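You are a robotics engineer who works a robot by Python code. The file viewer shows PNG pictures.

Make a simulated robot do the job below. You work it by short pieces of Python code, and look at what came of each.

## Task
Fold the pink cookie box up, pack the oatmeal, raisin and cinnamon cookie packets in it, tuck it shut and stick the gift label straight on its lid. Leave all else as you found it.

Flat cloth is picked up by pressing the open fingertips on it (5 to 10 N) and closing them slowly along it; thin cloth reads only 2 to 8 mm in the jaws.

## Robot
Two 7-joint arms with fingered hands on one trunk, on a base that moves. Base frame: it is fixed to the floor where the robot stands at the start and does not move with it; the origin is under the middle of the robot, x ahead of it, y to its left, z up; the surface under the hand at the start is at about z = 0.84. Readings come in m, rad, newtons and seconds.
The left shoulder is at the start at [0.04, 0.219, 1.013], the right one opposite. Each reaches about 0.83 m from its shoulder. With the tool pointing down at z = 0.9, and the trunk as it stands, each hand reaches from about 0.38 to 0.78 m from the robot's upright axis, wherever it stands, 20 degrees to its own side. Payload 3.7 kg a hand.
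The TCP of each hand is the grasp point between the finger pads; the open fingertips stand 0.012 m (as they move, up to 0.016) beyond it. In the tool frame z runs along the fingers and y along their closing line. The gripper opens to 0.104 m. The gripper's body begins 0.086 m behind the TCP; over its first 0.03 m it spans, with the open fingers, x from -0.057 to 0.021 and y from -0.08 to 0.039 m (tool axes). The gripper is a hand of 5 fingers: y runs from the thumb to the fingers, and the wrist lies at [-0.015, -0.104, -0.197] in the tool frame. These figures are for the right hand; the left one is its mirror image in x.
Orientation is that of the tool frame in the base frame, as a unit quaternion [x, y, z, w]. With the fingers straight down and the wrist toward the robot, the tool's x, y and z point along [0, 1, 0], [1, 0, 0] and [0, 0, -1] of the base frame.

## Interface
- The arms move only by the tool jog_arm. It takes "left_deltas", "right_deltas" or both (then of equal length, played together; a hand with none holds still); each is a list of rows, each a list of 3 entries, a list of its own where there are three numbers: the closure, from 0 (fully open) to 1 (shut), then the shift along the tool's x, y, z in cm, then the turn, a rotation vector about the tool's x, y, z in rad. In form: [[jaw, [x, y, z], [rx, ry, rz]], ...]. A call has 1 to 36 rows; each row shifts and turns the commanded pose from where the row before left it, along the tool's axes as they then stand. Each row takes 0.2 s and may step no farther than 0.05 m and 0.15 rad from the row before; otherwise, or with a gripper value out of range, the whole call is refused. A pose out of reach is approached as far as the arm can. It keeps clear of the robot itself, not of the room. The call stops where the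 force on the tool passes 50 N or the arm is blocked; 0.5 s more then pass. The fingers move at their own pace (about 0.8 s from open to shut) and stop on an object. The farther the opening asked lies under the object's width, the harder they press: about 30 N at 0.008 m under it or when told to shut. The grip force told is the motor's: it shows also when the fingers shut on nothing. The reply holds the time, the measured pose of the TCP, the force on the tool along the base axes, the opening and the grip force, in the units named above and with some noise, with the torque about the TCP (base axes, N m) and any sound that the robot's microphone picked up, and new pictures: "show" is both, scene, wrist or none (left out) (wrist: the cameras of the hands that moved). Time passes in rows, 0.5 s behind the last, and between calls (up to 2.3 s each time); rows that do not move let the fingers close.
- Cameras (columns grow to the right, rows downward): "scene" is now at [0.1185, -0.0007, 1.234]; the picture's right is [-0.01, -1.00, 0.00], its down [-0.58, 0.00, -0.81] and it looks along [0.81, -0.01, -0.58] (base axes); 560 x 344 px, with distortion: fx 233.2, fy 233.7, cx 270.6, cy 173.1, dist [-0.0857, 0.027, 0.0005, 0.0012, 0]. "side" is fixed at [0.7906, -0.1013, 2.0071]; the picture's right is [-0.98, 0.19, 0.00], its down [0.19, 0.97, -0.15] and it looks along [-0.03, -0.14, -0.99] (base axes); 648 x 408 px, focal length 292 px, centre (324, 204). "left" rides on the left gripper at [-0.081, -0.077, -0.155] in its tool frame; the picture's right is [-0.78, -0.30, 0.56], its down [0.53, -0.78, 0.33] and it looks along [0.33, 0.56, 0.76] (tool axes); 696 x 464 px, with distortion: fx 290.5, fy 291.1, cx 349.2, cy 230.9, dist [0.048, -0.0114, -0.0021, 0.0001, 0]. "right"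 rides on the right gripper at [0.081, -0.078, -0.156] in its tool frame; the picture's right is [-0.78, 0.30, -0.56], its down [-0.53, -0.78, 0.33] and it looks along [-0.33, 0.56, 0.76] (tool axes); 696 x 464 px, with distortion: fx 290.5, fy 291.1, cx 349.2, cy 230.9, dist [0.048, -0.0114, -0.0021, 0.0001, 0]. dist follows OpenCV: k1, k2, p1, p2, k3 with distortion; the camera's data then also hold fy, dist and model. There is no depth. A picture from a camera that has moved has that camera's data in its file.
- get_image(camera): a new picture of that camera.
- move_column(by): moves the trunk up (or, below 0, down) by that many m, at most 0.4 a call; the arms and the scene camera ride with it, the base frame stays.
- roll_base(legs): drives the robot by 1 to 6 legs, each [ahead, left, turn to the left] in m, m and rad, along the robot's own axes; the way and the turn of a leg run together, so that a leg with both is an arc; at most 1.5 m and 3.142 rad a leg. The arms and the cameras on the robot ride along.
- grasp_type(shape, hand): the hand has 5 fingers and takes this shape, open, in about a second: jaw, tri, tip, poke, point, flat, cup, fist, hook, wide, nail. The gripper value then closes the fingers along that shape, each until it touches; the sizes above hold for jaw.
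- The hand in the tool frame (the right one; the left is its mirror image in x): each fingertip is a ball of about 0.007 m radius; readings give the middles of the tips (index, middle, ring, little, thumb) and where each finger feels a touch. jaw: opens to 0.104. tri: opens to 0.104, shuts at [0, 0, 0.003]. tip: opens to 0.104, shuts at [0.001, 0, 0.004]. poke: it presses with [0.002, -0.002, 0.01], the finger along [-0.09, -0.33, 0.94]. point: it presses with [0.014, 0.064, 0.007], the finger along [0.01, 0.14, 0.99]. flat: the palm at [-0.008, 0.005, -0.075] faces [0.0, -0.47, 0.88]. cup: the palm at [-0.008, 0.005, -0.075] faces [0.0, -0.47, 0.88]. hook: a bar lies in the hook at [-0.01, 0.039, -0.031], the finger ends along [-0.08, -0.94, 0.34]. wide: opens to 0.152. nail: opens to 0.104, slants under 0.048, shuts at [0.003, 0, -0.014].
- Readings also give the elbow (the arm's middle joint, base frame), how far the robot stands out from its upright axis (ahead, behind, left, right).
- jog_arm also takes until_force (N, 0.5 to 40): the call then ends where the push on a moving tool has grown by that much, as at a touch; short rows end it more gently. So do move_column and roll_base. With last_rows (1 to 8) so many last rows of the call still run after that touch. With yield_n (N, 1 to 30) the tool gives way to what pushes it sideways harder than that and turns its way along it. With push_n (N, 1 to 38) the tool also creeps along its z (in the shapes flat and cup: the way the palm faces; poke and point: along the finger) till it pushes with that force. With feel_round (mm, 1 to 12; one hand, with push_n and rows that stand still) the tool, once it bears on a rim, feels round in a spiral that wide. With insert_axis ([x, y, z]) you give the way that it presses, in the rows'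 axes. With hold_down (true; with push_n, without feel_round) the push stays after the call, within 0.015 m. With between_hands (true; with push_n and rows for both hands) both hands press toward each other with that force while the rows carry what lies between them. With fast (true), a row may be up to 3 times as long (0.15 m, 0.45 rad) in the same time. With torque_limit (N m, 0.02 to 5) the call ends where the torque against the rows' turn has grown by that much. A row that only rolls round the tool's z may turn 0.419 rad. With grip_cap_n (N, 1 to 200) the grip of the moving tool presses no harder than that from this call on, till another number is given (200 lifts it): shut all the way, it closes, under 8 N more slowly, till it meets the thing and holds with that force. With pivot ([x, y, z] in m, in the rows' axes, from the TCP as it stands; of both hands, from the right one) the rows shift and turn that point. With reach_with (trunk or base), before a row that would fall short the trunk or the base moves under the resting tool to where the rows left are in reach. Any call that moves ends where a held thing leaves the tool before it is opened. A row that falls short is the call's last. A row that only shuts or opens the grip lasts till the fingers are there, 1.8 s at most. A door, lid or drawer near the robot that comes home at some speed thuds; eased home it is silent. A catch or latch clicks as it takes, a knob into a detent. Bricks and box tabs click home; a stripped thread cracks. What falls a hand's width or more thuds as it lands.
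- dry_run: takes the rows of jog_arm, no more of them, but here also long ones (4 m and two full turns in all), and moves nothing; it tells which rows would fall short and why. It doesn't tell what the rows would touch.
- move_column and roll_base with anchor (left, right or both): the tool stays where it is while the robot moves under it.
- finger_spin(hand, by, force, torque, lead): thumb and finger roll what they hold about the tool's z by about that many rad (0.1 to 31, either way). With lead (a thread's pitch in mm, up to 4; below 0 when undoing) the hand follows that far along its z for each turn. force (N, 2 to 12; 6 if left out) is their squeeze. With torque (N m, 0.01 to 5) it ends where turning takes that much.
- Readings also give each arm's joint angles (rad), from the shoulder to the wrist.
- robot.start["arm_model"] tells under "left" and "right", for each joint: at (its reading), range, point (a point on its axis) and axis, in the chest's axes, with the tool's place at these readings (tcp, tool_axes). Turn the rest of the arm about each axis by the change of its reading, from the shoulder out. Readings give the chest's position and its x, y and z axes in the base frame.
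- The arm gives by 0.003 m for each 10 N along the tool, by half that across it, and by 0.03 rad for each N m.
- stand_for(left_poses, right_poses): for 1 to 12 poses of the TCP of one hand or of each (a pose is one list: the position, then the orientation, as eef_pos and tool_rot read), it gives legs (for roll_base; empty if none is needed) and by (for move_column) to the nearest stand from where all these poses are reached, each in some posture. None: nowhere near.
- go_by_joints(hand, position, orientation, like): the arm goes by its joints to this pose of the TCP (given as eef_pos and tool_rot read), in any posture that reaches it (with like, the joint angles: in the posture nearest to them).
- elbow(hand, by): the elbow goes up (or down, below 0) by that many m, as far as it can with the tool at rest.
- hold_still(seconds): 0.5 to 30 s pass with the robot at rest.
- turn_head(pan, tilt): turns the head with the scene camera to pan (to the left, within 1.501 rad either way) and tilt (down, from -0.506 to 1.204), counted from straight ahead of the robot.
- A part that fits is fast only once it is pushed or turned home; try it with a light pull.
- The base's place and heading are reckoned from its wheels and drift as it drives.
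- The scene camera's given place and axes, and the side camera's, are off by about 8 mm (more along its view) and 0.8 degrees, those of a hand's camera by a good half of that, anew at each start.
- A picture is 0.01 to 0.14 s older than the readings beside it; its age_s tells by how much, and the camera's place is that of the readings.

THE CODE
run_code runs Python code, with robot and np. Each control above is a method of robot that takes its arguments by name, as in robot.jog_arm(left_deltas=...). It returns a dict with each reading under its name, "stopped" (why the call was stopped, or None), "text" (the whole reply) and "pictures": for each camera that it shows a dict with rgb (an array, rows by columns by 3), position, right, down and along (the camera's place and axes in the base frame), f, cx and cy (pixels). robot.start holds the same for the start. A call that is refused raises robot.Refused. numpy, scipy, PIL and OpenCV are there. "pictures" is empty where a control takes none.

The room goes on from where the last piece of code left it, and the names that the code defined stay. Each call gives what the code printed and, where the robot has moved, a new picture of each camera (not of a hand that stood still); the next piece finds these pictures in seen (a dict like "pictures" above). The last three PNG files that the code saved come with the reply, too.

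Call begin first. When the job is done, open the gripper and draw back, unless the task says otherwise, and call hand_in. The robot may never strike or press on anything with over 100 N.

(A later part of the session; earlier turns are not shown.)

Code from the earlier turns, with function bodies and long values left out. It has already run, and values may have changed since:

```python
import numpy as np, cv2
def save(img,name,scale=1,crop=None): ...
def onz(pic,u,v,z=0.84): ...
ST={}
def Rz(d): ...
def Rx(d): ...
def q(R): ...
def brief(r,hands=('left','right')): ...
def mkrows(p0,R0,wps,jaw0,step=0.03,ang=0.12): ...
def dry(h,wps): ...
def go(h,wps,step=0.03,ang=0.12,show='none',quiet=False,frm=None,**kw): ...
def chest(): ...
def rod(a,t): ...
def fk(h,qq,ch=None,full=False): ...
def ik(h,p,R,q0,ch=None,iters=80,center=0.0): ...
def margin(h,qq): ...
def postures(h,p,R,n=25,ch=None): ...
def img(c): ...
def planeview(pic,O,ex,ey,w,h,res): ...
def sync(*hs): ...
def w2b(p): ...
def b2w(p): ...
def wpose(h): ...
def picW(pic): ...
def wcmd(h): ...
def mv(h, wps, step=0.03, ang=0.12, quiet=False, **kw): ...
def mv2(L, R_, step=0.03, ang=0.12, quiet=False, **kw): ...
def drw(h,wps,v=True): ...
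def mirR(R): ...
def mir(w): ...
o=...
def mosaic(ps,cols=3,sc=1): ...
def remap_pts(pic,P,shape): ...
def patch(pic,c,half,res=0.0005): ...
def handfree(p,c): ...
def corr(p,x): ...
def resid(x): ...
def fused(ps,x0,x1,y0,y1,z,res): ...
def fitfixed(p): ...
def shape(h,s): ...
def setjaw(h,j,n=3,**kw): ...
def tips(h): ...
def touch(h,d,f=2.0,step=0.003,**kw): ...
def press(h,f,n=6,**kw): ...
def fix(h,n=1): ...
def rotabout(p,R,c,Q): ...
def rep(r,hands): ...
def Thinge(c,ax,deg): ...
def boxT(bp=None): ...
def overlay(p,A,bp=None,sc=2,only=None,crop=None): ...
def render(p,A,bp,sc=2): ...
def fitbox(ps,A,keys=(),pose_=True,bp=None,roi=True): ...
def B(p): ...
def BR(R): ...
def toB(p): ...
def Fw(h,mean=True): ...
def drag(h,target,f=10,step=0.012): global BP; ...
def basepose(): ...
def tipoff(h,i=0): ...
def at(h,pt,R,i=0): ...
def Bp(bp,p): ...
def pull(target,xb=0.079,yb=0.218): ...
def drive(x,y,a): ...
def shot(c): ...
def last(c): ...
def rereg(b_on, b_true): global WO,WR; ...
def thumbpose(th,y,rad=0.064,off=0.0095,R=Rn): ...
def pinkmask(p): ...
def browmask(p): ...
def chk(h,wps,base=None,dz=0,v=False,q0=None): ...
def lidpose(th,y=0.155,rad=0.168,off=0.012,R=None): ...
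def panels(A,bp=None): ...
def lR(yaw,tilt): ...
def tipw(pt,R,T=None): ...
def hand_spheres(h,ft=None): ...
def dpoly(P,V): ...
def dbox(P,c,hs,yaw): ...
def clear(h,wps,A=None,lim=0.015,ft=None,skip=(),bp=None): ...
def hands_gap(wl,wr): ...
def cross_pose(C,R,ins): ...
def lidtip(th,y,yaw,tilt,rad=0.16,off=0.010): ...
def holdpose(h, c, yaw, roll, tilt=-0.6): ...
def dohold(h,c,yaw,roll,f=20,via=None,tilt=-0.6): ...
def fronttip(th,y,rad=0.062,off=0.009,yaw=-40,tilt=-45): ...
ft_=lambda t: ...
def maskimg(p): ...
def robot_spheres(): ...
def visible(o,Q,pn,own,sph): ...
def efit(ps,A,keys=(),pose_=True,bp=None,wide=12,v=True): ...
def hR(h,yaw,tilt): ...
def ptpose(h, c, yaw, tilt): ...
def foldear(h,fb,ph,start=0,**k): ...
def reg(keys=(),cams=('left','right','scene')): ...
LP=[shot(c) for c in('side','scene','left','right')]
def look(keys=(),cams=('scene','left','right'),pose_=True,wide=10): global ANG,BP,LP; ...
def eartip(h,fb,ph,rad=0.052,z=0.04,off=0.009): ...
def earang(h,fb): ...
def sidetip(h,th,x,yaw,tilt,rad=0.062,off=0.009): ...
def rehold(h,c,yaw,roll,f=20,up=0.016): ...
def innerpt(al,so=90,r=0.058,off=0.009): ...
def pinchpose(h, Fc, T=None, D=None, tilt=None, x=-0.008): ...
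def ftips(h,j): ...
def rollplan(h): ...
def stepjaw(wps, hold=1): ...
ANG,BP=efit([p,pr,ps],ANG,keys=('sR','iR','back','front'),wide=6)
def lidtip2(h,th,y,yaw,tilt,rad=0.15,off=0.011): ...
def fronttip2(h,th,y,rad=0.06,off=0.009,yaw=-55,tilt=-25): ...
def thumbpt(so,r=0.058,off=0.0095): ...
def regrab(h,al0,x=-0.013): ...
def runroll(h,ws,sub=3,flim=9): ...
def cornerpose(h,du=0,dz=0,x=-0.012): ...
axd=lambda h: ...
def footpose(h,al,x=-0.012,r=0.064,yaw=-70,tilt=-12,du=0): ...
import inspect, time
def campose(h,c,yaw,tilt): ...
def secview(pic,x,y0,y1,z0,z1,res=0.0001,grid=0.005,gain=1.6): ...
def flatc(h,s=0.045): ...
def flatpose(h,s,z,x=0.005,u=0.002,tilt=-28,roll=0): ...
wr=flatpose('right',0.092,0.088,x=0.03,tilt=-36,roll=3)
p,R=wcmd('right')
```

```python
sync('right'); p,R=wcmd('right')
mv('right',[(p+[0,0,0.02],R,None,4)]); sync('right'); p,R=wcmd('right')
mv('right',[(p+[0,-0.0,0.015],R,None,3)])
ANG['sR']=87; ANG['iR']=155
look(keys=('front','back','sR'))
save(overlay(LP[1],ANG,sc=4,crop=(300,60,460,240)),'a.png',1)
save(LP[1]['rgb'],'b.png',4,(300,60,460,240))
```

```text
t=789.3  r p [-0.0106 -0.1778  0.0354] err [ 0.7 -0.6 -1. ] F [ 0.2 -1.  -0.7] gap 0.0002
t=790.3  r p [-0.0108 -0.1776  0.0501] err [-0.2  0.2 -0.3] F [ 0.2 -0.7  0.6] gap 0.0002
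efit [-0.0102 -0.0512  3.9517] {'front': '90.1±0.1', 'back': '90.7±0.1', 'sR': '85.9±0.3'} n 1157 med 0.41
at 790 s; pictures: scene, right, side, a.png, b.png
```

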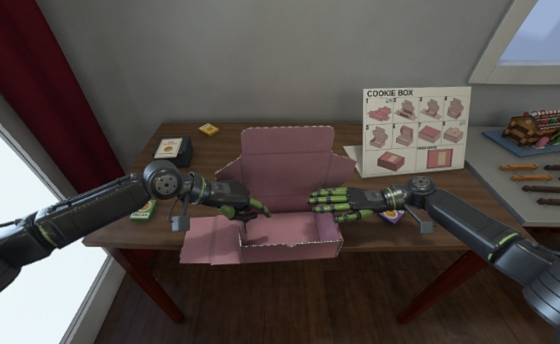

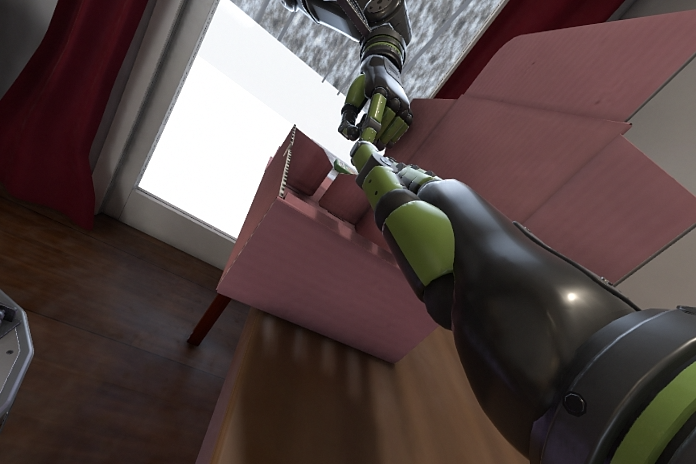

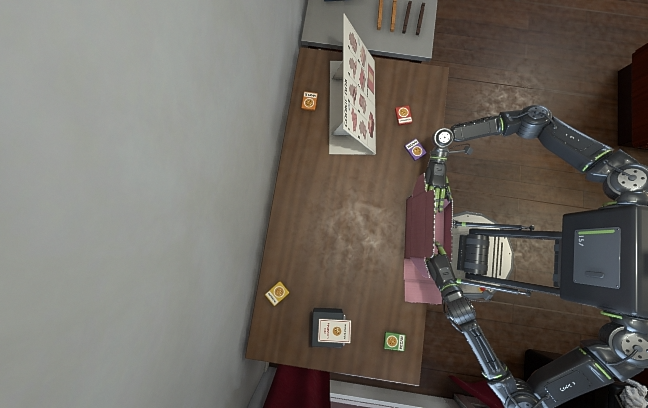

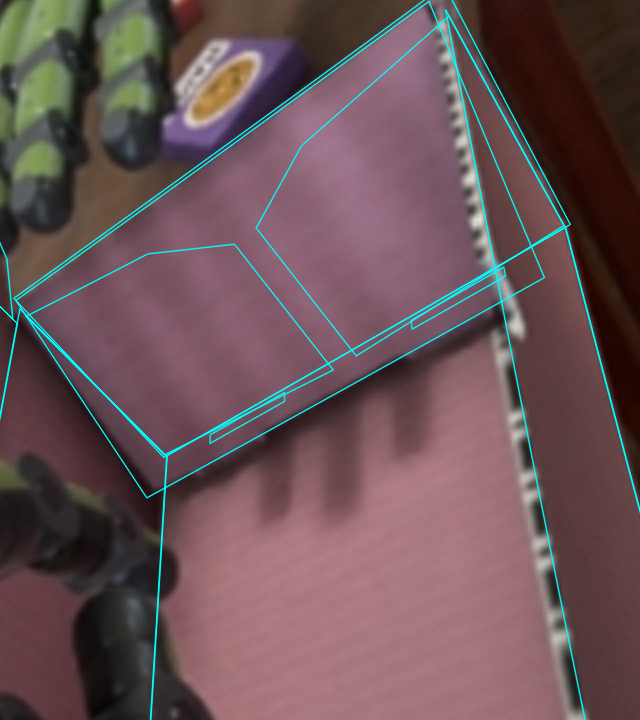

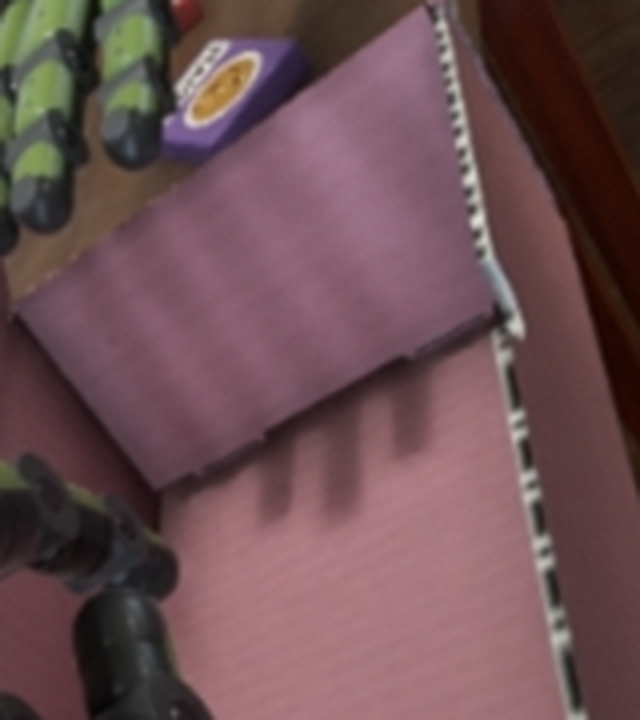

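```python
ANG['iR']=157
wr=flatpose('right',0.092,0.088,x=0.021,tilt=-36,roll=3,u=-0.001)
wl=[footpose('left',al,x=-0.028,yaw=-78,tilt=-14) for al in(140,150,165,180)]
p,R=wcmd('left'); pre=[ptpose('left',(-0.025,-0.01,0.085),-76,-14),ptpose('left',(-0.028,-0.035,0.05),-78,-14)]
print(chk('left',pre+wl),[hands_gap(w,wr) for w in wl]); clear('left',pre+wl,skip=('iR','sR','eFR','eBR')); clear('left',pre+wl[:1])
print(chk('right',[wr])); clear('right',[wr],skip=('iR','sR'))
mv('right',[flatpose('right',0.092,0.115,x=0.021,tilt=-36,roll=3,u=-0.001)+(None,4),flatpose('right',0.092,0.104,x=0.021,tilt=-36,roll=3,u=-0.001)+(None,3)])
r=touch('right',(0,0,-0.025),f=3); print(flatc('right',0.092))
r=press('right',12,n=6,insert_axis=axd('right'),hold_down=True); print(flatc('right',0.092),ST['right_fingertips'])
pl=shot('left'); save(pl['rgb'],'a.png',4,(280,40,480,240))
```

```text
0.69(j4) 0.78(j4) 0.84(j4) 0.83(j2) 0.78(j2) 0.74(j2) ['39mm index/index', '33mm index/index', '25mm index/index', '19mm index/index']
l clear: table 9mm index@5, base 5mm index@5
l clear: ok
0.34(j6)
r clear: back 13mm little@0, eFR 13mm index@0, eBR 5mm little@0, dR 11mm little@0
t=792.0  r p [ 0.0014 -0.2208  0.028 ] err [ 0.9 -0.  -0.8] F [ 0.6 -0.3  0.4] gap 0.0002
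t=794.2 STOP: stopped in row 9 (right hand): the force on the tool changed by as much as was asked; the commanded pose now l  r p [ 0.0013 -0.2202  0.0121] F [-0.2  0.2  0.9] gap 0.0959 touch: [-, -, [-0.0333, 0.0867, -0.0269], -, -]
[ 0.0219 -0.1188  0.0874]
t=795.9  r p [ 0.0013 -0.2187  0.0061] F [ 0.6  1.4 12.8] Fm [-0.1  0.6  7.1] gap 0.0959 touch: [[0.0125, 0.0879, -0.0262], [-0.0101, 0.0889, -0.0273], [-0.0321, 0.0897, -0.0287], -, -]
[ 0.0209 -0.1188  0.0828] [[0.0124, 0.0969, -0.0257], [-0.0107, 0.1034, -0.0182], [-0.0328, 0.0995, -0.0273], [-0.0539, 0.0744, -0.0346], [0.0412, 0.0566, -0.0472]]
at 796 s; pictures: scene, right, side, a.png
```

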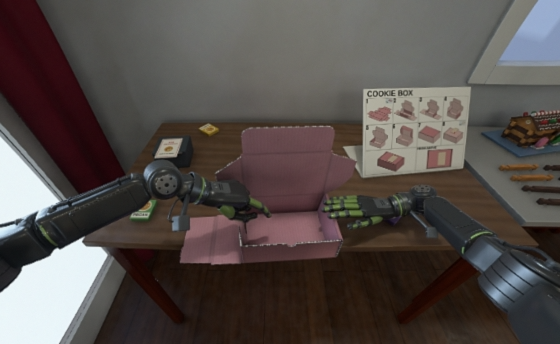

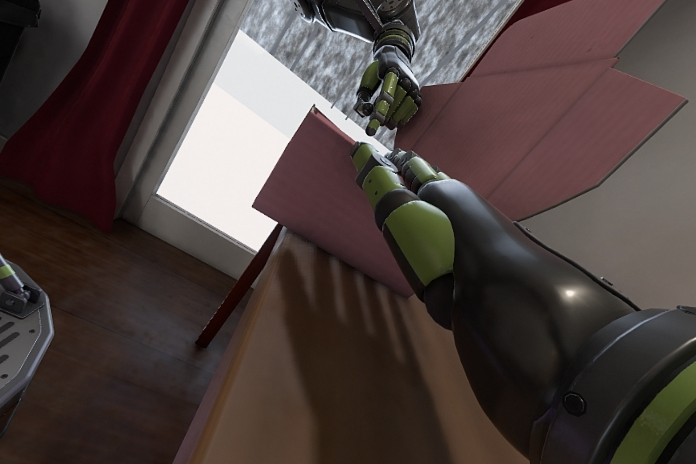

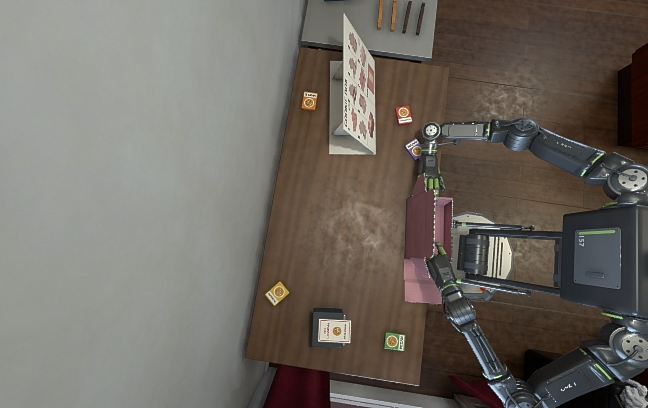

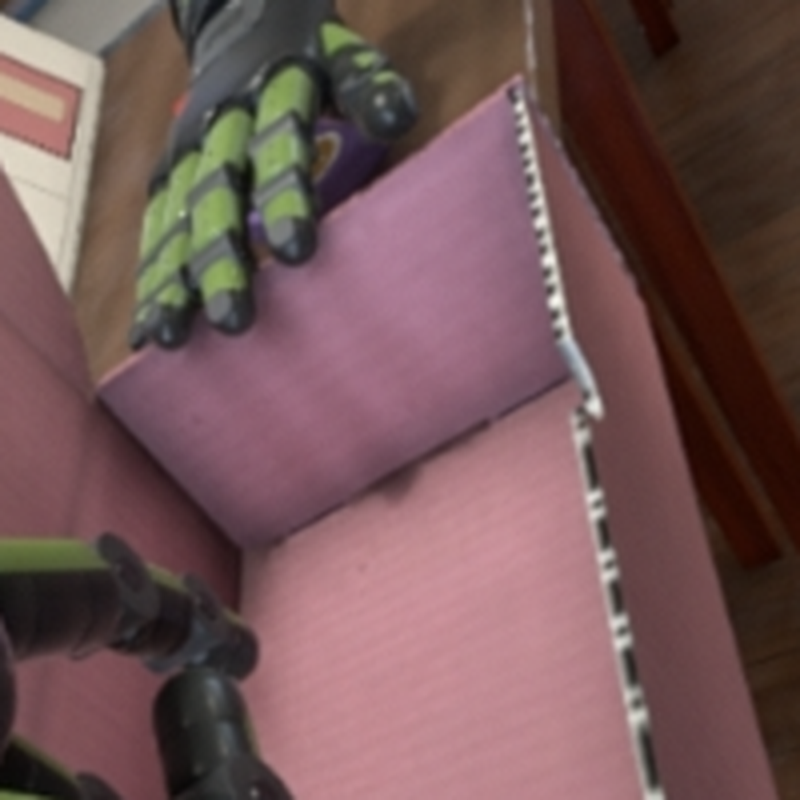

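```python
def snd(r):
    return [l for l in r['text'].split('\n') if any(k in l for k in('sound','hear','click','thud','microphone'))]
r=press('right',20,n=5,insert_axis=axd('right'),hold_down=True); print(flatc('right',0.092),snd(r))
sync('left')
r=mv('left',pre+wl[:2]); print(toB(tips('left')[0]),snd(r))
e=footpose('left',186,x=-0.028,yaw=-78,tilt=-14)
r=mv('left',[wl[2],wl[3],e],step=0.003,until_force=9); print(toB(tips('left')[0]),snd(r)); rep(r,('right',))
pl=shot('left'); save(pl['rgb'],'a.png',3,(220,20,520,300))
```

```text
t=797.4  r p [ 0.0021 -0.217   0.0061] F [-0.   1.7 19.1] Fm [-0.3  1.5 17. ] gap 0.0000 touch: [[0.0119, 0.0887, -0.027], [-0.0112, 0.0889, -0.0277], [-0.0325, 0.0887, -0.0291], -, -]
[ 0.0213 -0.1183  0.0836] []
t=799.5  l p [-0.0366 -0.0661  0.0153] err [-0.1 -3.1 -0. ] F [-0.5  0.   0.3] gap 0.0960
[-0.028  -0.0747  0.0303] []
t=803.1 STOP: stopped in row 15 (left hand): the force on the tool changed by as much as was asked; the commanded pose now l  l p [-0.0338 -0.0957  0.001 ] F [-0.4  5.9 -0.6] gap 0.0960 touch: [[-0.0175, 0.0656, 0.0058], -, -, -, -]
[-0.0267 -0.1031  0.0147] []
t=803.1 STOP: stopped in row 15 (left hand): the force on the tool changed by as much as was asked; the commanded pose now l  r p [ 0.0021 -0.2188  0.0048] err [-0.  -1.8 -1.3] F [-0.  -1.7 20.2] gap 0.0957 touch: [[0.0117, 0.0854, -0.0294], [-0.0115, 0.0872, -0.0292], [-0.0329, 0.0881, -0.0289], -, -]
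at 803 s; pictures: scene, left, side, a.png
```

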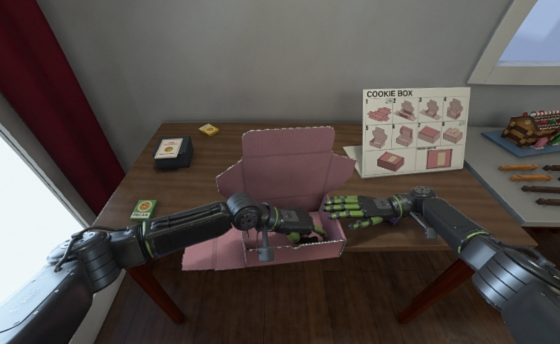

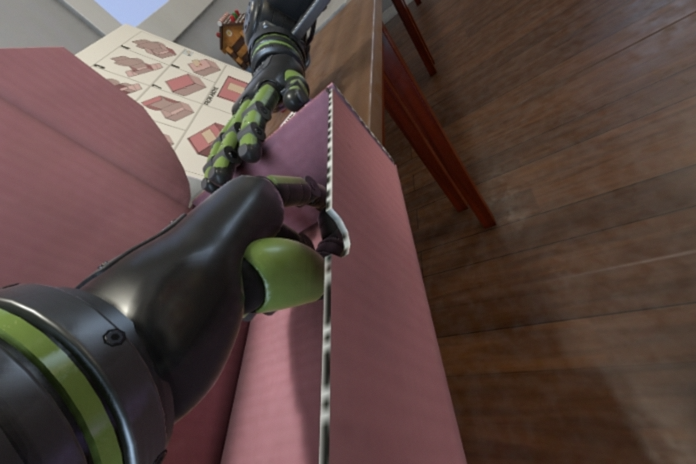

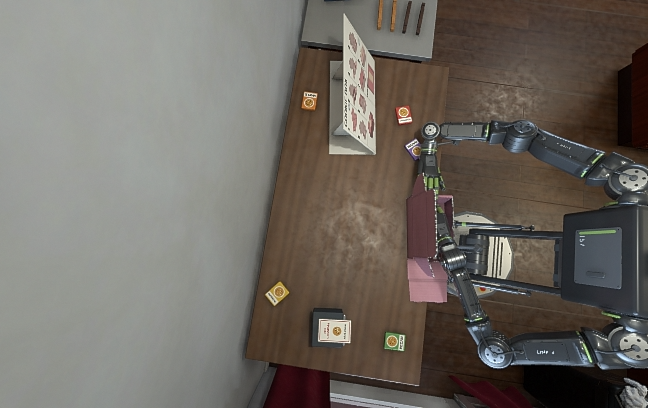

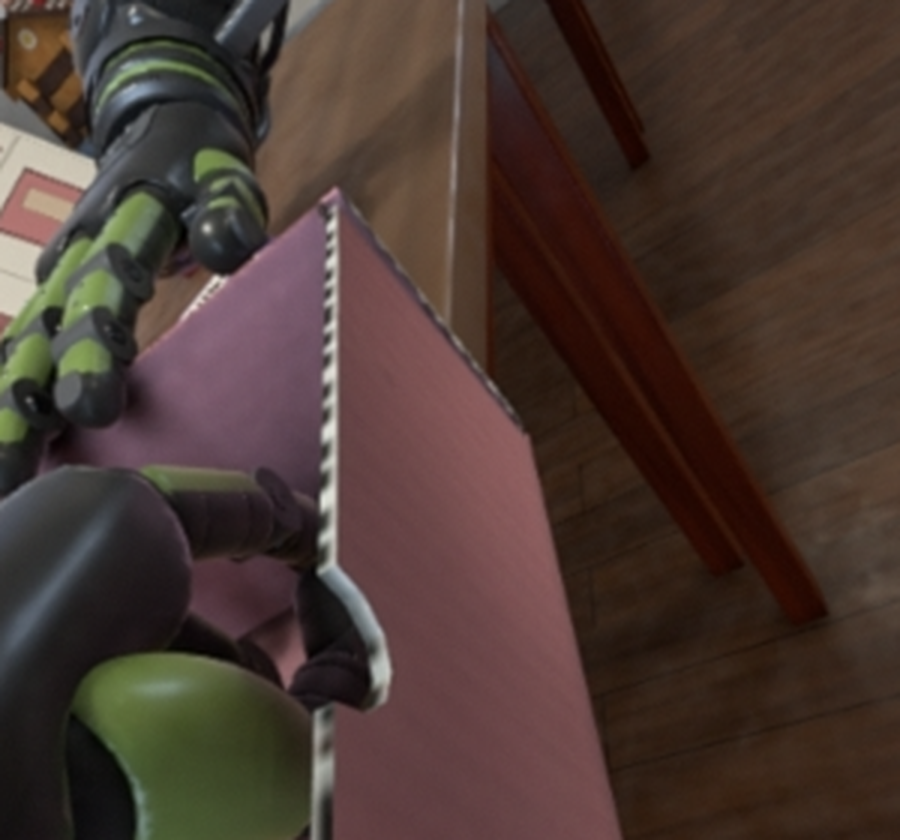

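```python
ANG['iR']=175
look(keys=('front','back','sR'))
print(toB(tips('left')[0]), Fw('left'), Fw('right'), flatc('right',0.092))
save(overlay(LP[2],ANG,sc=3,crop=(200,60,480,330)),'a.png',1)
save(overlay(LP[0],ANG,sc=5,crop=(170,110,380,290)),'b.png',1)
```

```text
efit [-0.0158 -0.0574  7.1301] {'front': '90.3±0.2', 'back': '90.4±0.1', 'sR': '87.2±0.3'} n 780 med 0.24
[-0.0261 -0.0961  0.0147] [-0.437   5.8778 -0.6   ] [-0.0465 -1.7082 20.2   ] [ 0.0206 -0.1163  0.0827]
at 803 s; pictures: a.png, b.png
```

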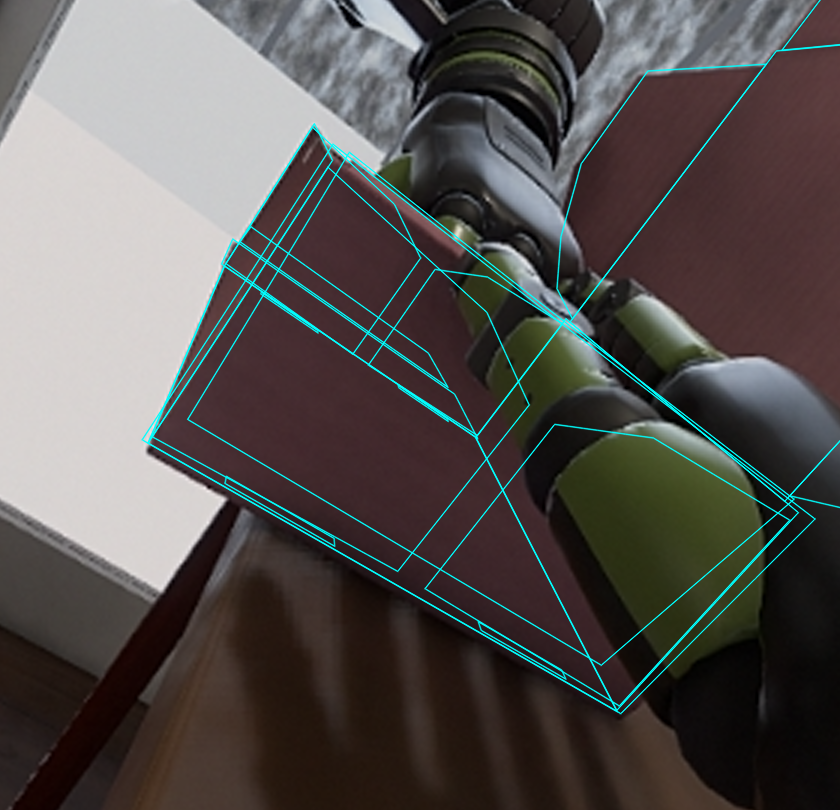

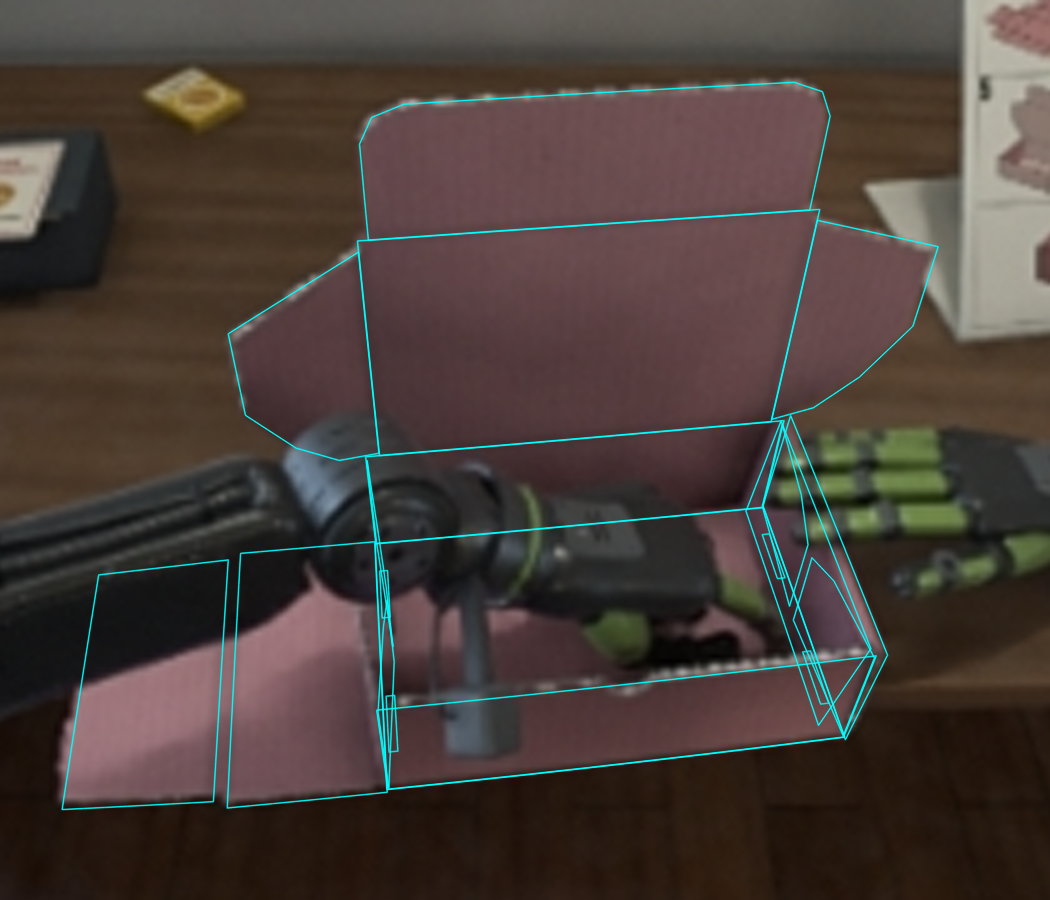

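```python
sync('left'); p,R=wcmd('left')
mv('left',[(p+BR(np.eye(3))@[0,0.012,0.003],R,None,3)]); sync('left')
r=press('right',8,n=8,insert_axis=axd('right'),hold_down=True); print(flatc('right',0.092),snd(r))
look(keys=('front','back','sR'))
wr=wpose('right')
for x in(-0.02,-0.01,0.0):
    wl=[footpose('left',al,x=x,yaw=-78,tilt=-14) for al in(160,170,180)]
    print(x,chk('left',wl),[hands_gap(w,wr) for w in wl]); clear('left',wl,skip=('iR','sR','eFR','eBR'))
```

```text
t=804.8  l p [-0.0346 -0.0841  0.0042] err [ 0.7 -0.3  0.2] F [ 0.3  0.4 -0.4] gap 0.0960
t=806.9  r p [ 0.0016 -0.22    0.0093] F [-0.7 -0.8  7. ] Fm [-0.1 -0.7 12.1] gap 0.0957 touch: [[0.0114, 0.0822, -0.0278], -, [-0.0331, 0.0859, -0.028], -, -]
[ 0.0208 -0.1154  0.0857] []
efit [-0.0157 -0.0568  7.2214] {'front': '90.4±0.2', 'back': '90.3±0.1', 'sR': '87.7±0.4'} n 786 med 0.25
-0.02 0.82(j2) 0.77(j2) 0.73(j2) ['22mm index/index', '18mm index/index', '14mm index/index']
l clear: base 6mm index@2, table 10mm index@2
-0.01 0.81(j2) 0.76(j2) 0.72(j2) ['21mm index/index', '16mm index/index', '12mm index/index']
l clear: base 6mm index@2, table 10mm index@2
0.0 0.80(j2) 0.75(j2) 0.71(j2) ['16mm index/middle', '14mm index/middle', '11mm index/middle']
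l clear: base 6mm index@2, table 10mm index@2
at 807 s; pictures: scene, right, left, side
```

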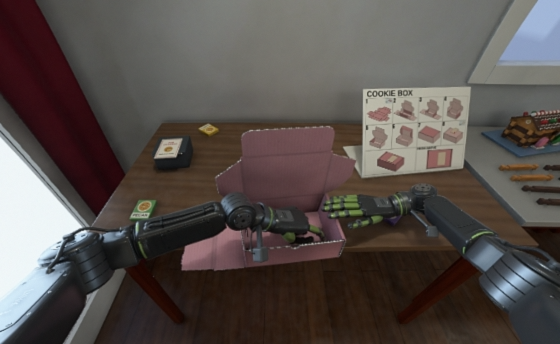

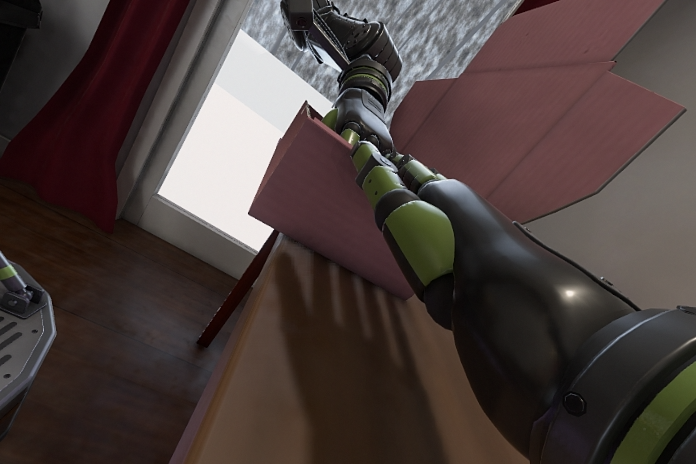

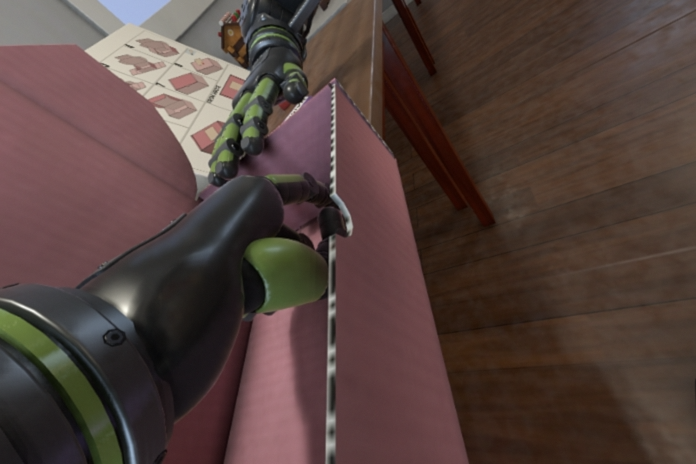

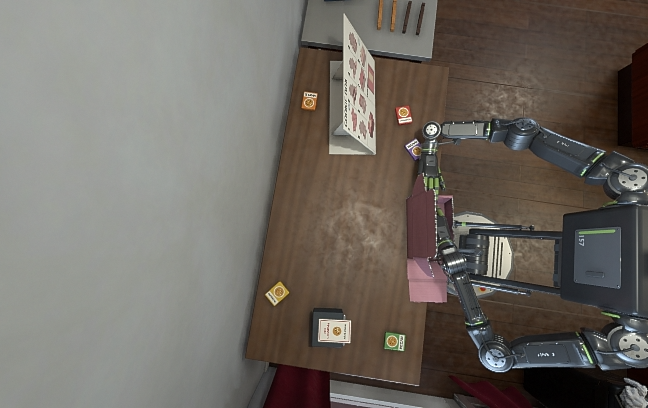

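```python
def footp(y,z=0.016,x=0.0): return ptpose('left',(x,y,z),-78,-14)
mv('left',[footp(-0.083,0.018)+(None,4)])
for y in(-0.090,-0.094,-0.098,-0.101,-0.104,-0.107):
    r=mv('left',[footp(y,0.018)+(None,2)],quiet=True)
    print(y,toB(tips('left')[0]),BR(np.eye(3)).T@Fw('left'),Fw('right'),flatc('right',0.092),snd(r))
    if np.linalg.norm(Fw('left'))>6: break
look(keys=('front','back','sR'))
print(toB(tips('left')[0]))
```

```text
t=809.1  l p [-0.0122 -0.0788  0.0001] err [-0.1 -0.7 -2.3] F [ 0.5 -0.   0.2] gap 0.0960
-0.09 [-0.0024 -0.092   0.0173] [0.5099 0.0041 0.3   ] [-0.1597  0.1566  8.9   ] [ 0.021  -0.1148  0.0838] []
-0.094 [-0.0022 -0.0946  0.0167] [ 0.6974  1.0647 -0.4   ] [ 0.0093 -0.9486 10.7   ] [ 0.0205 -0.1151  0.0879] []
-0.098 [-0.0008 -0.0959  0.0171] [0.3751 2.1212 1.7   ] [-0.3457 -0.2248  6.8   ] [ 0.0203 -0.113   0.0843] []
-0.101 [-0.0008 -0.0998  0.0148] [0.7217 2.9085 0.4   ] [-0.0496 -1.392   7.9   ] [ 0.0212 -0.1167  0.0842] []
-0.104 [-0.0011 -0.1029  0.0156] [-0.1351  4.5686  0.3   ] [ 0.8463 -2.4584  7.4   ] [ 0.0213 -0.1172  0.0839] []
-0.107 [-0.0005 -0.1046  0.0139] [-0.5391  6.0166  1.4   ] [-0.2527 -3.2598  9.5   ] [ 0.0205 -0.1159  0.0871] []
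efit [-0.0221 -0.0645 10.8873] {'front': '90.4±0.2', 'back': '90.1±0.1', 'sR': '87.3±0.3'} n 855 med 0.23
[ 0.0004 -0.098   0.0139]
at 815 s; pictures: scene, right, left, side
```

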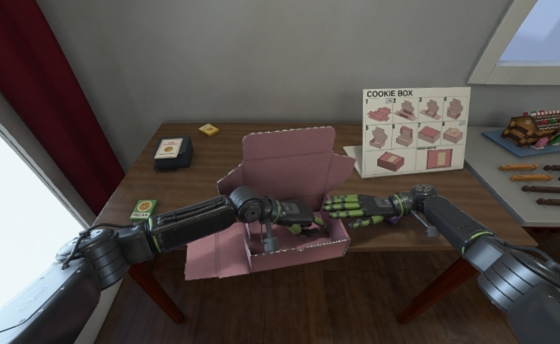

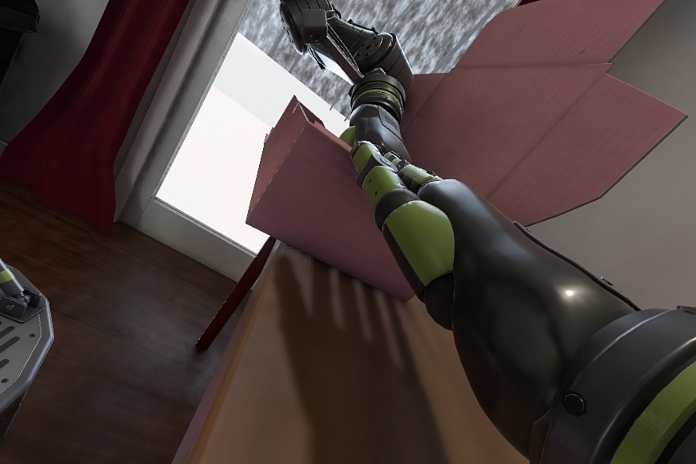

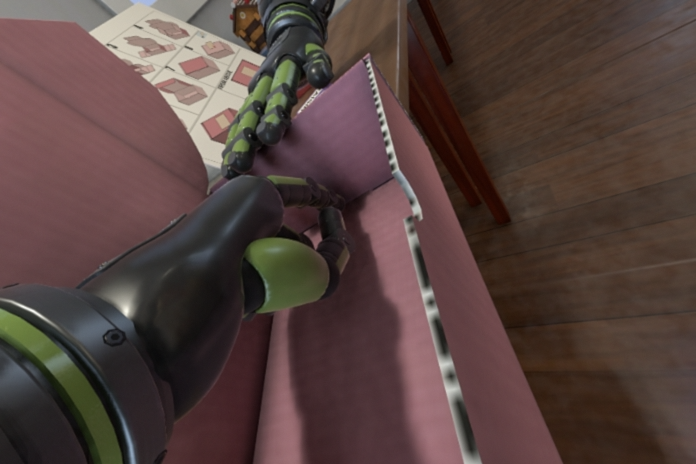

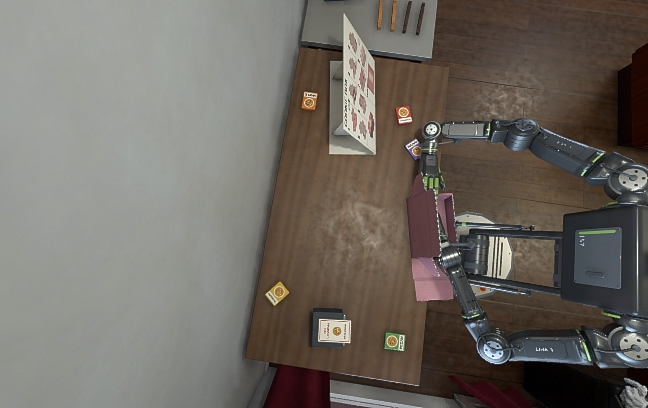

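```python
def lift(h,dz=0.02,d=None):
    # leave a pressed contact straight, then take the true pose as the aim again
    sync(h); p,R=wcmd(h); f=Fw(h); v=np.array([0,0,dz]) if d is None else np.array(d,float)
    extra=v/np.linalg.norm(v)*max(0,f@v/np.linalg.norm(v))*0.0005
    r=mv(h,[(p+v+extra,R,None,4)],quiet=True); sync(h); rep(r,(h,)); return r
lift('left',d=BR(np.eye(3))@[0,0.02,0.006])
pre=[ptpose('left',(-0.01,-0.045,0.05),-78,-14),ptpose('left',(-0.015,0.0,0.12),-76,-14),ptpose('left',(-0.03,0.06,0.16),-70,-14)]
clear('left',pre); print(chk('left',pre))
mv('left',pre)
lift('right',0.03)
ANG['iR']=157
look(keys=('front','back','sR'))
```

```text
t=816.1  l p [-0.0142 -0.0795  0.0086] F [ 0.1 -0.3  0.1] gap 0.0000
l clear: ok
0.77(j4) 0.56(j4) 0.32(j4)
t=818.3  l p [-0.0828  0.0482  0.1444] err [-1.  1. -0.] F [0.2 1.2 0.2] gap 0.0000
t=819.6  r p [-0.0008 -0.2177  0.0364] F [-0.3 -0.2  0.1] gap 0.0960
efit [-0.0229 -0.0625 11.1337] {'front': '90.8±0.1', 'back': '90.1±0.0', 'sR': '85.6±0.3'} n 1284 med 0.26
at 820 s; pictures: scene, right, left, side
```

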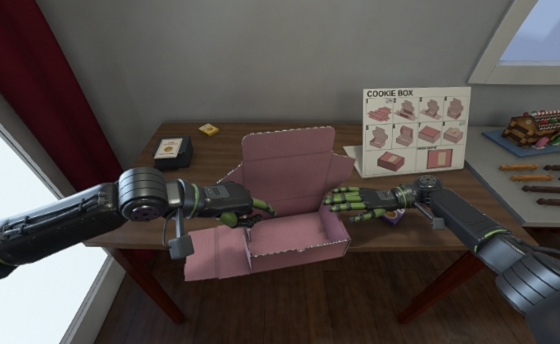

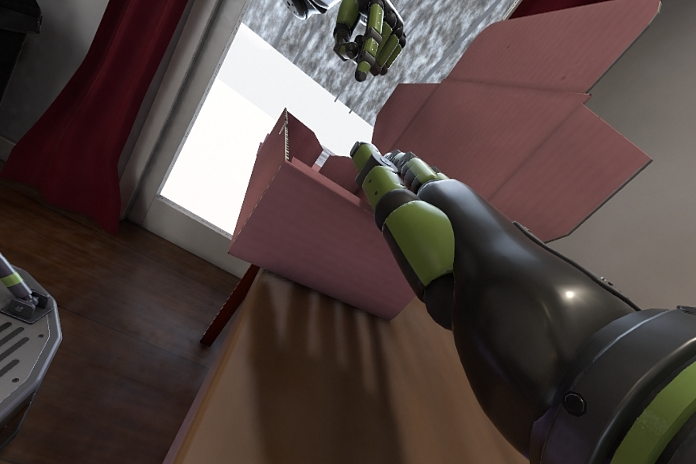

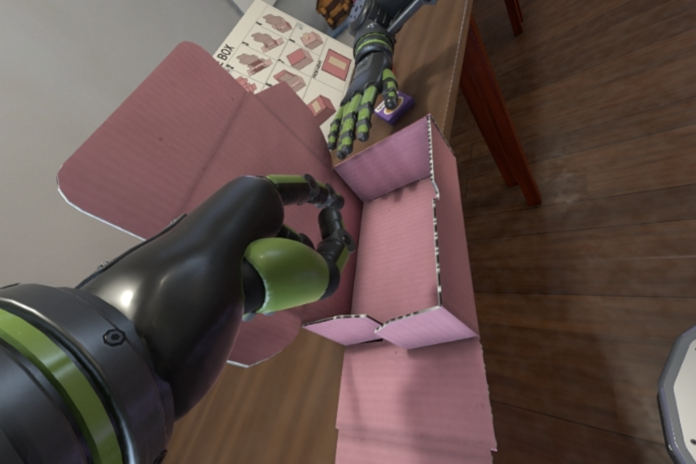

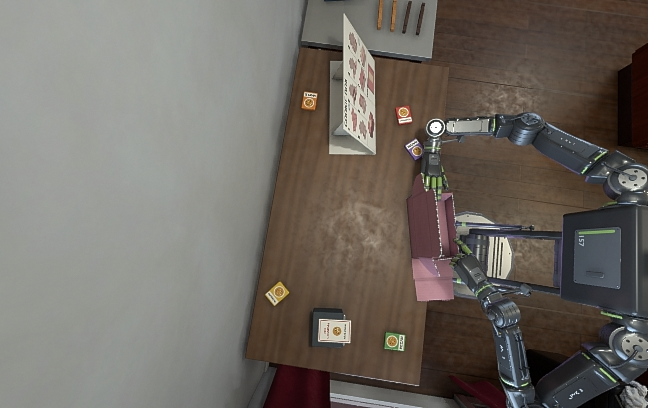

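```python
h='right'; p,R=wcmd(h)
X0=0.002
w_up=pinchpose(h,(0.05,0.15),T=(-0.025,0.15),x=X0)
print(chk(h,[w_up])); 
mv(h,[(p+[-0.01,0,0.07],R)])
shape(h,'jaw')
ws=[pinchpose(h,(0.052,z),T=(-0.024,z),x=X0) for z in(0.15,0.10,0.06,0.034)]
ws2=[pinchpose(h,(u,z),T=(-0.0105,z),x=X0) for u,z in((0.042,0.03),(0.032,0.026),(0.024,0.023),(0.014,0.022))]
print(chk(h,ws+ws2))
for w in ws+ws2: clear(h,[w],ft=ftips(h,w[2]),lim=0.008)
print([round(w[2],2) for w in ws+ws2])
```

```text
0.54(j6)
t=820.7  r p [-0.0106 -0.2214  0.109 ] err [ 0.2 -3.8  2.6] F [0.6 0.  0.4] gap 0.0960
0.54(j6) 0.59(j6) 0.62(j6) 0.64(j6) 0.65(j6) 0.64(j6) 0.64(j6) 0.64(j6)
r clear: ok
r clear: ok
r clear: ok
r clear: ok
r clear: eBR 8mm thumb@0, sR -0mm thumb@0, iR 3mm middle@0
r clear: eBR 8mm thumb@0, sR 0mm thumb@0, iR -8mm middle@0
r clear: eBR 8mm thumb@0, sR 0mm thumb@0, iR -8mm index@0
r clear: eFR -1mm index@0, eBR 0mm middle@0, sR 0mm thumb@0, iR -9mm ring@0
[0.41, 0.41, 0.41, 0.41, 0.64, 0.74, 0.81, 0.91]
at 822 s; pictures: scene, right, side
```

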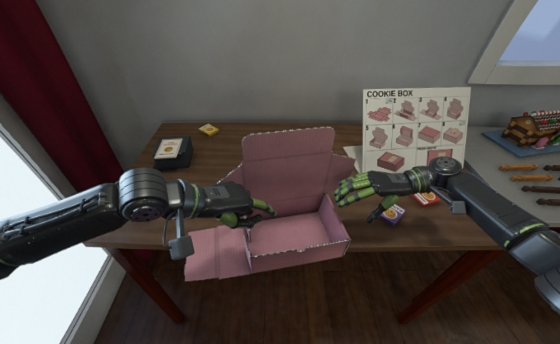

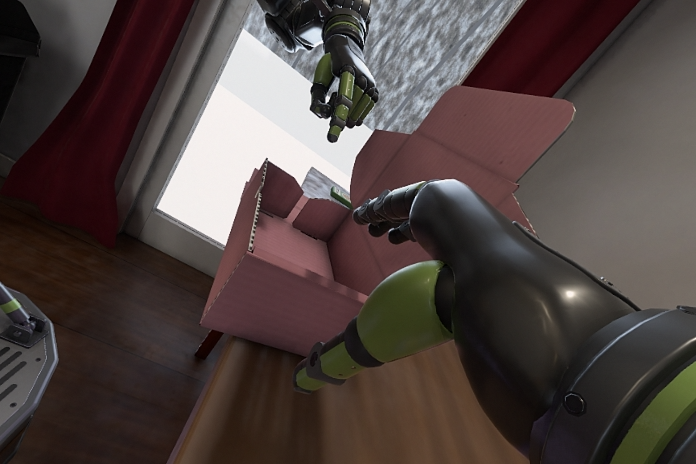

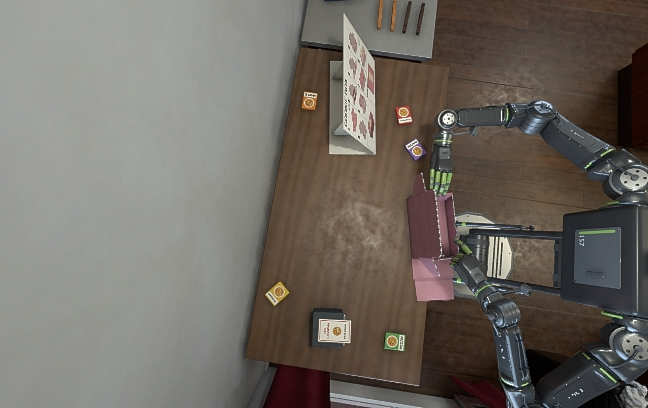

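```python
p,R=wcmd(h)
mv(h,[(p+[0,0,0.03],R,0.41,4),ws[0]+(6,)]); fix(h)
mv(h,ws[1:],step=0.02)
r=runroll(h,ws2); print(snd(r))
w=ws2[-1]
r=mv(h,[(w[0],w[1],1.0,5)],grip_cap_n=25); print(snd(r),ST['right_gripper_force']); print([toB(t) for t in tips(h)])
ANG['iR']=178
look(keys=('front','back','sR'))
save(LP[1]['rgb'],'a.png',4,(300,60,500,260))
```

```text
t=824.4  r p [-0.0012 -0.1666  0.1523] err [-0.3 -2.5 -0.7] F [ 0.1  0.8 -0.3] gap 0.0605
t=827.6  r p [ 0.0021 -0.165   0.0394] err [ 3.  -0.9  2.4] F [ 0.3  0.6 -0.7] gap 0.0605
t=829.1  r p [ 0.     -0.1621  0.0348] err [1.2 0.3 1.8] F [ 0.   0.  -0.1] Fm [ 0.2 -0.3 -0.1] gap 0.0365
t=830.6  r p [ 0.0013 -0.1666  0.0292] err [1.5 0.7 0.2] F [-0.5 -0.8  0.6] Fm [-0.  -0.1 -0.2] gap 0.0275
t=832.1  r p [ 0.0029 -0.1705  0.0274] err [2.4 0.8 1.4] F [-0.   0.4 -1.2] Fm [-0.3  0.5  0.2] gap 0.0168 grip 2.0 touch: [[0.0062, 0.0058, 0.0025], -, -, -, -]
t=832.7 STOP: stopped in row 1 (right hand): the held thing left the tool; the commanded pose is now the measured one  r p [ 0.003  -0.1707  0.0274] F [-0.2 -0.1 -0.2] gap 0.0188
[]
t=834.2  r p [ 0.0014 -0.1761  0.0255] err [-0.1  0.1  0.5] F [0.  0.9 2. ] gap 0.0093 grip 25.3 touch: [[0.0071, 0.0056, 0.0023], [-0.0112, 0.0052, 0.0017], [-0.0264, 0.0046, 0.0], -, [0.0005, -0.0038, 0.0013]]
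[] 25.3
[array([-0.0065, -0.1068,  0.0223]), array([ 0.0123, -0.106 ,  0.0229]), array([ 0.0302, -0.1069,  0.0253]), array([ 0.0453, -0.1073,  0.0386]), array([ 0.0014, -0.1237,  0.0242])]
efit [-0.0224 -0.0585  8.3942] {'front': '89.9±0.1', 'back': '89.7±0.1', 'sR': '86.1±0.3'} n 1189 med 0.25
at 834 s; pictures: scene, right, side, a.png
```

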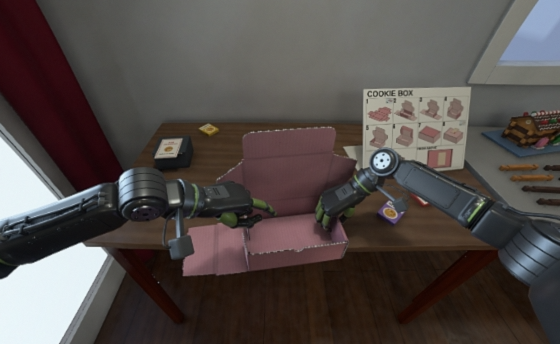

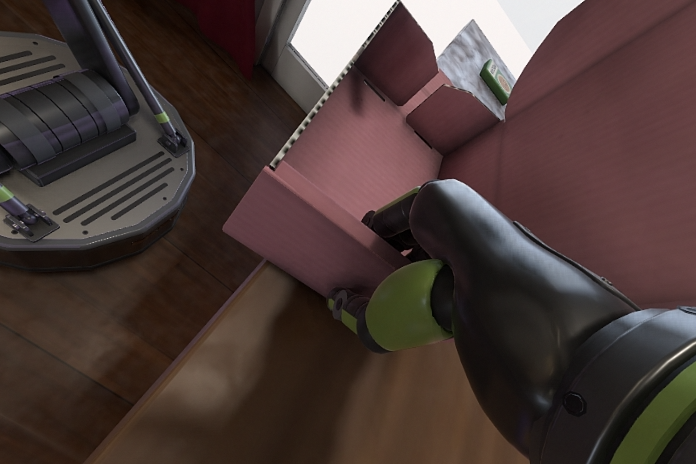

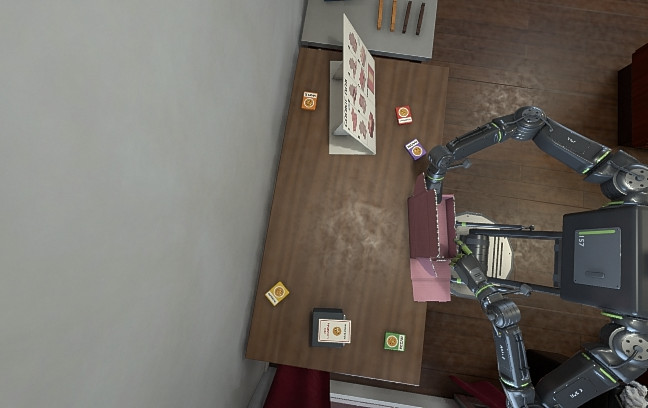

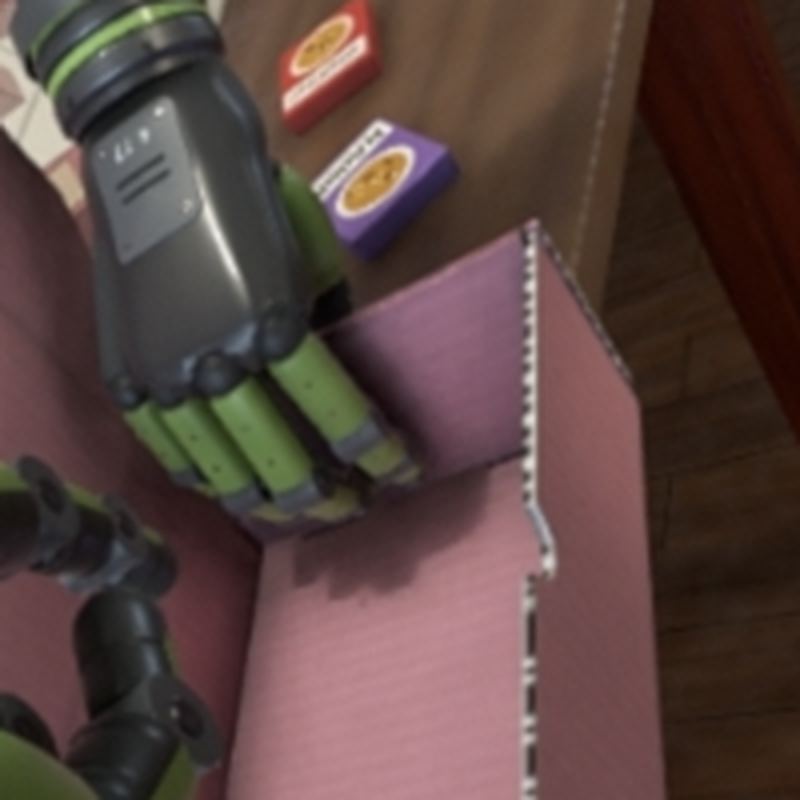

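```python
def carry(h,target,step=0.008,ang=0.03,dz=0.0):
    sync(h); p,R=wcmd(h); Rr=Rz(target[2]-BP[2])
    p2=np.array([target[0],target[1],0])+Rr@(p-np.array([BP[0],BP[1],0]))+[0,0,dz]
    print(chk(h,[(p2,Rr@R)]))
    return mv(h,[(p2,Rr@R),(p2,Rr@R,None,2)],step=step,ang=ang)
r=carry('right',(0.016,-0.01,0.0))
BP=np.array([0.016,-0.01,0.0])
look(keys=('front','back','sR'))
print([toB(t) for t in tips('right')])
```

```text
0.75(j6)
t=836.0  r p [ 0.0209 -0.1278  0.0254] err [-1.5  2.  -0.1] F [-0.8  0.8  0.4] Fm [-0.1 -0.4  0.5] gap 0.0088 grip 25.2 touch: [[0.0072, 0.0064, 0.003], [-0.0108, 0.0047, 0.002], [-0.0266, 0.0045, 0.0005], -, [0.0014, -0.0042, 0.0021]]
efit [ 0.0153 -0.0098 -0.1324] {'front': '90.1±0.1', 'back': '89.2±0.1', 'sR': '86.9±0.2'} n 1025 med 0.33
[array([-0.0013, -0.1087,  0.0222]), array([ 0.0162, -0.1077,  0.0231]), array([ 0.0325, -0.108 ,  0.0257]), array([ 0.0474, -0.1067,  0.0379]), array([ 0.0053, -0.1274,  0.0228])]
at 836 s; pictures: scene, right, side
```

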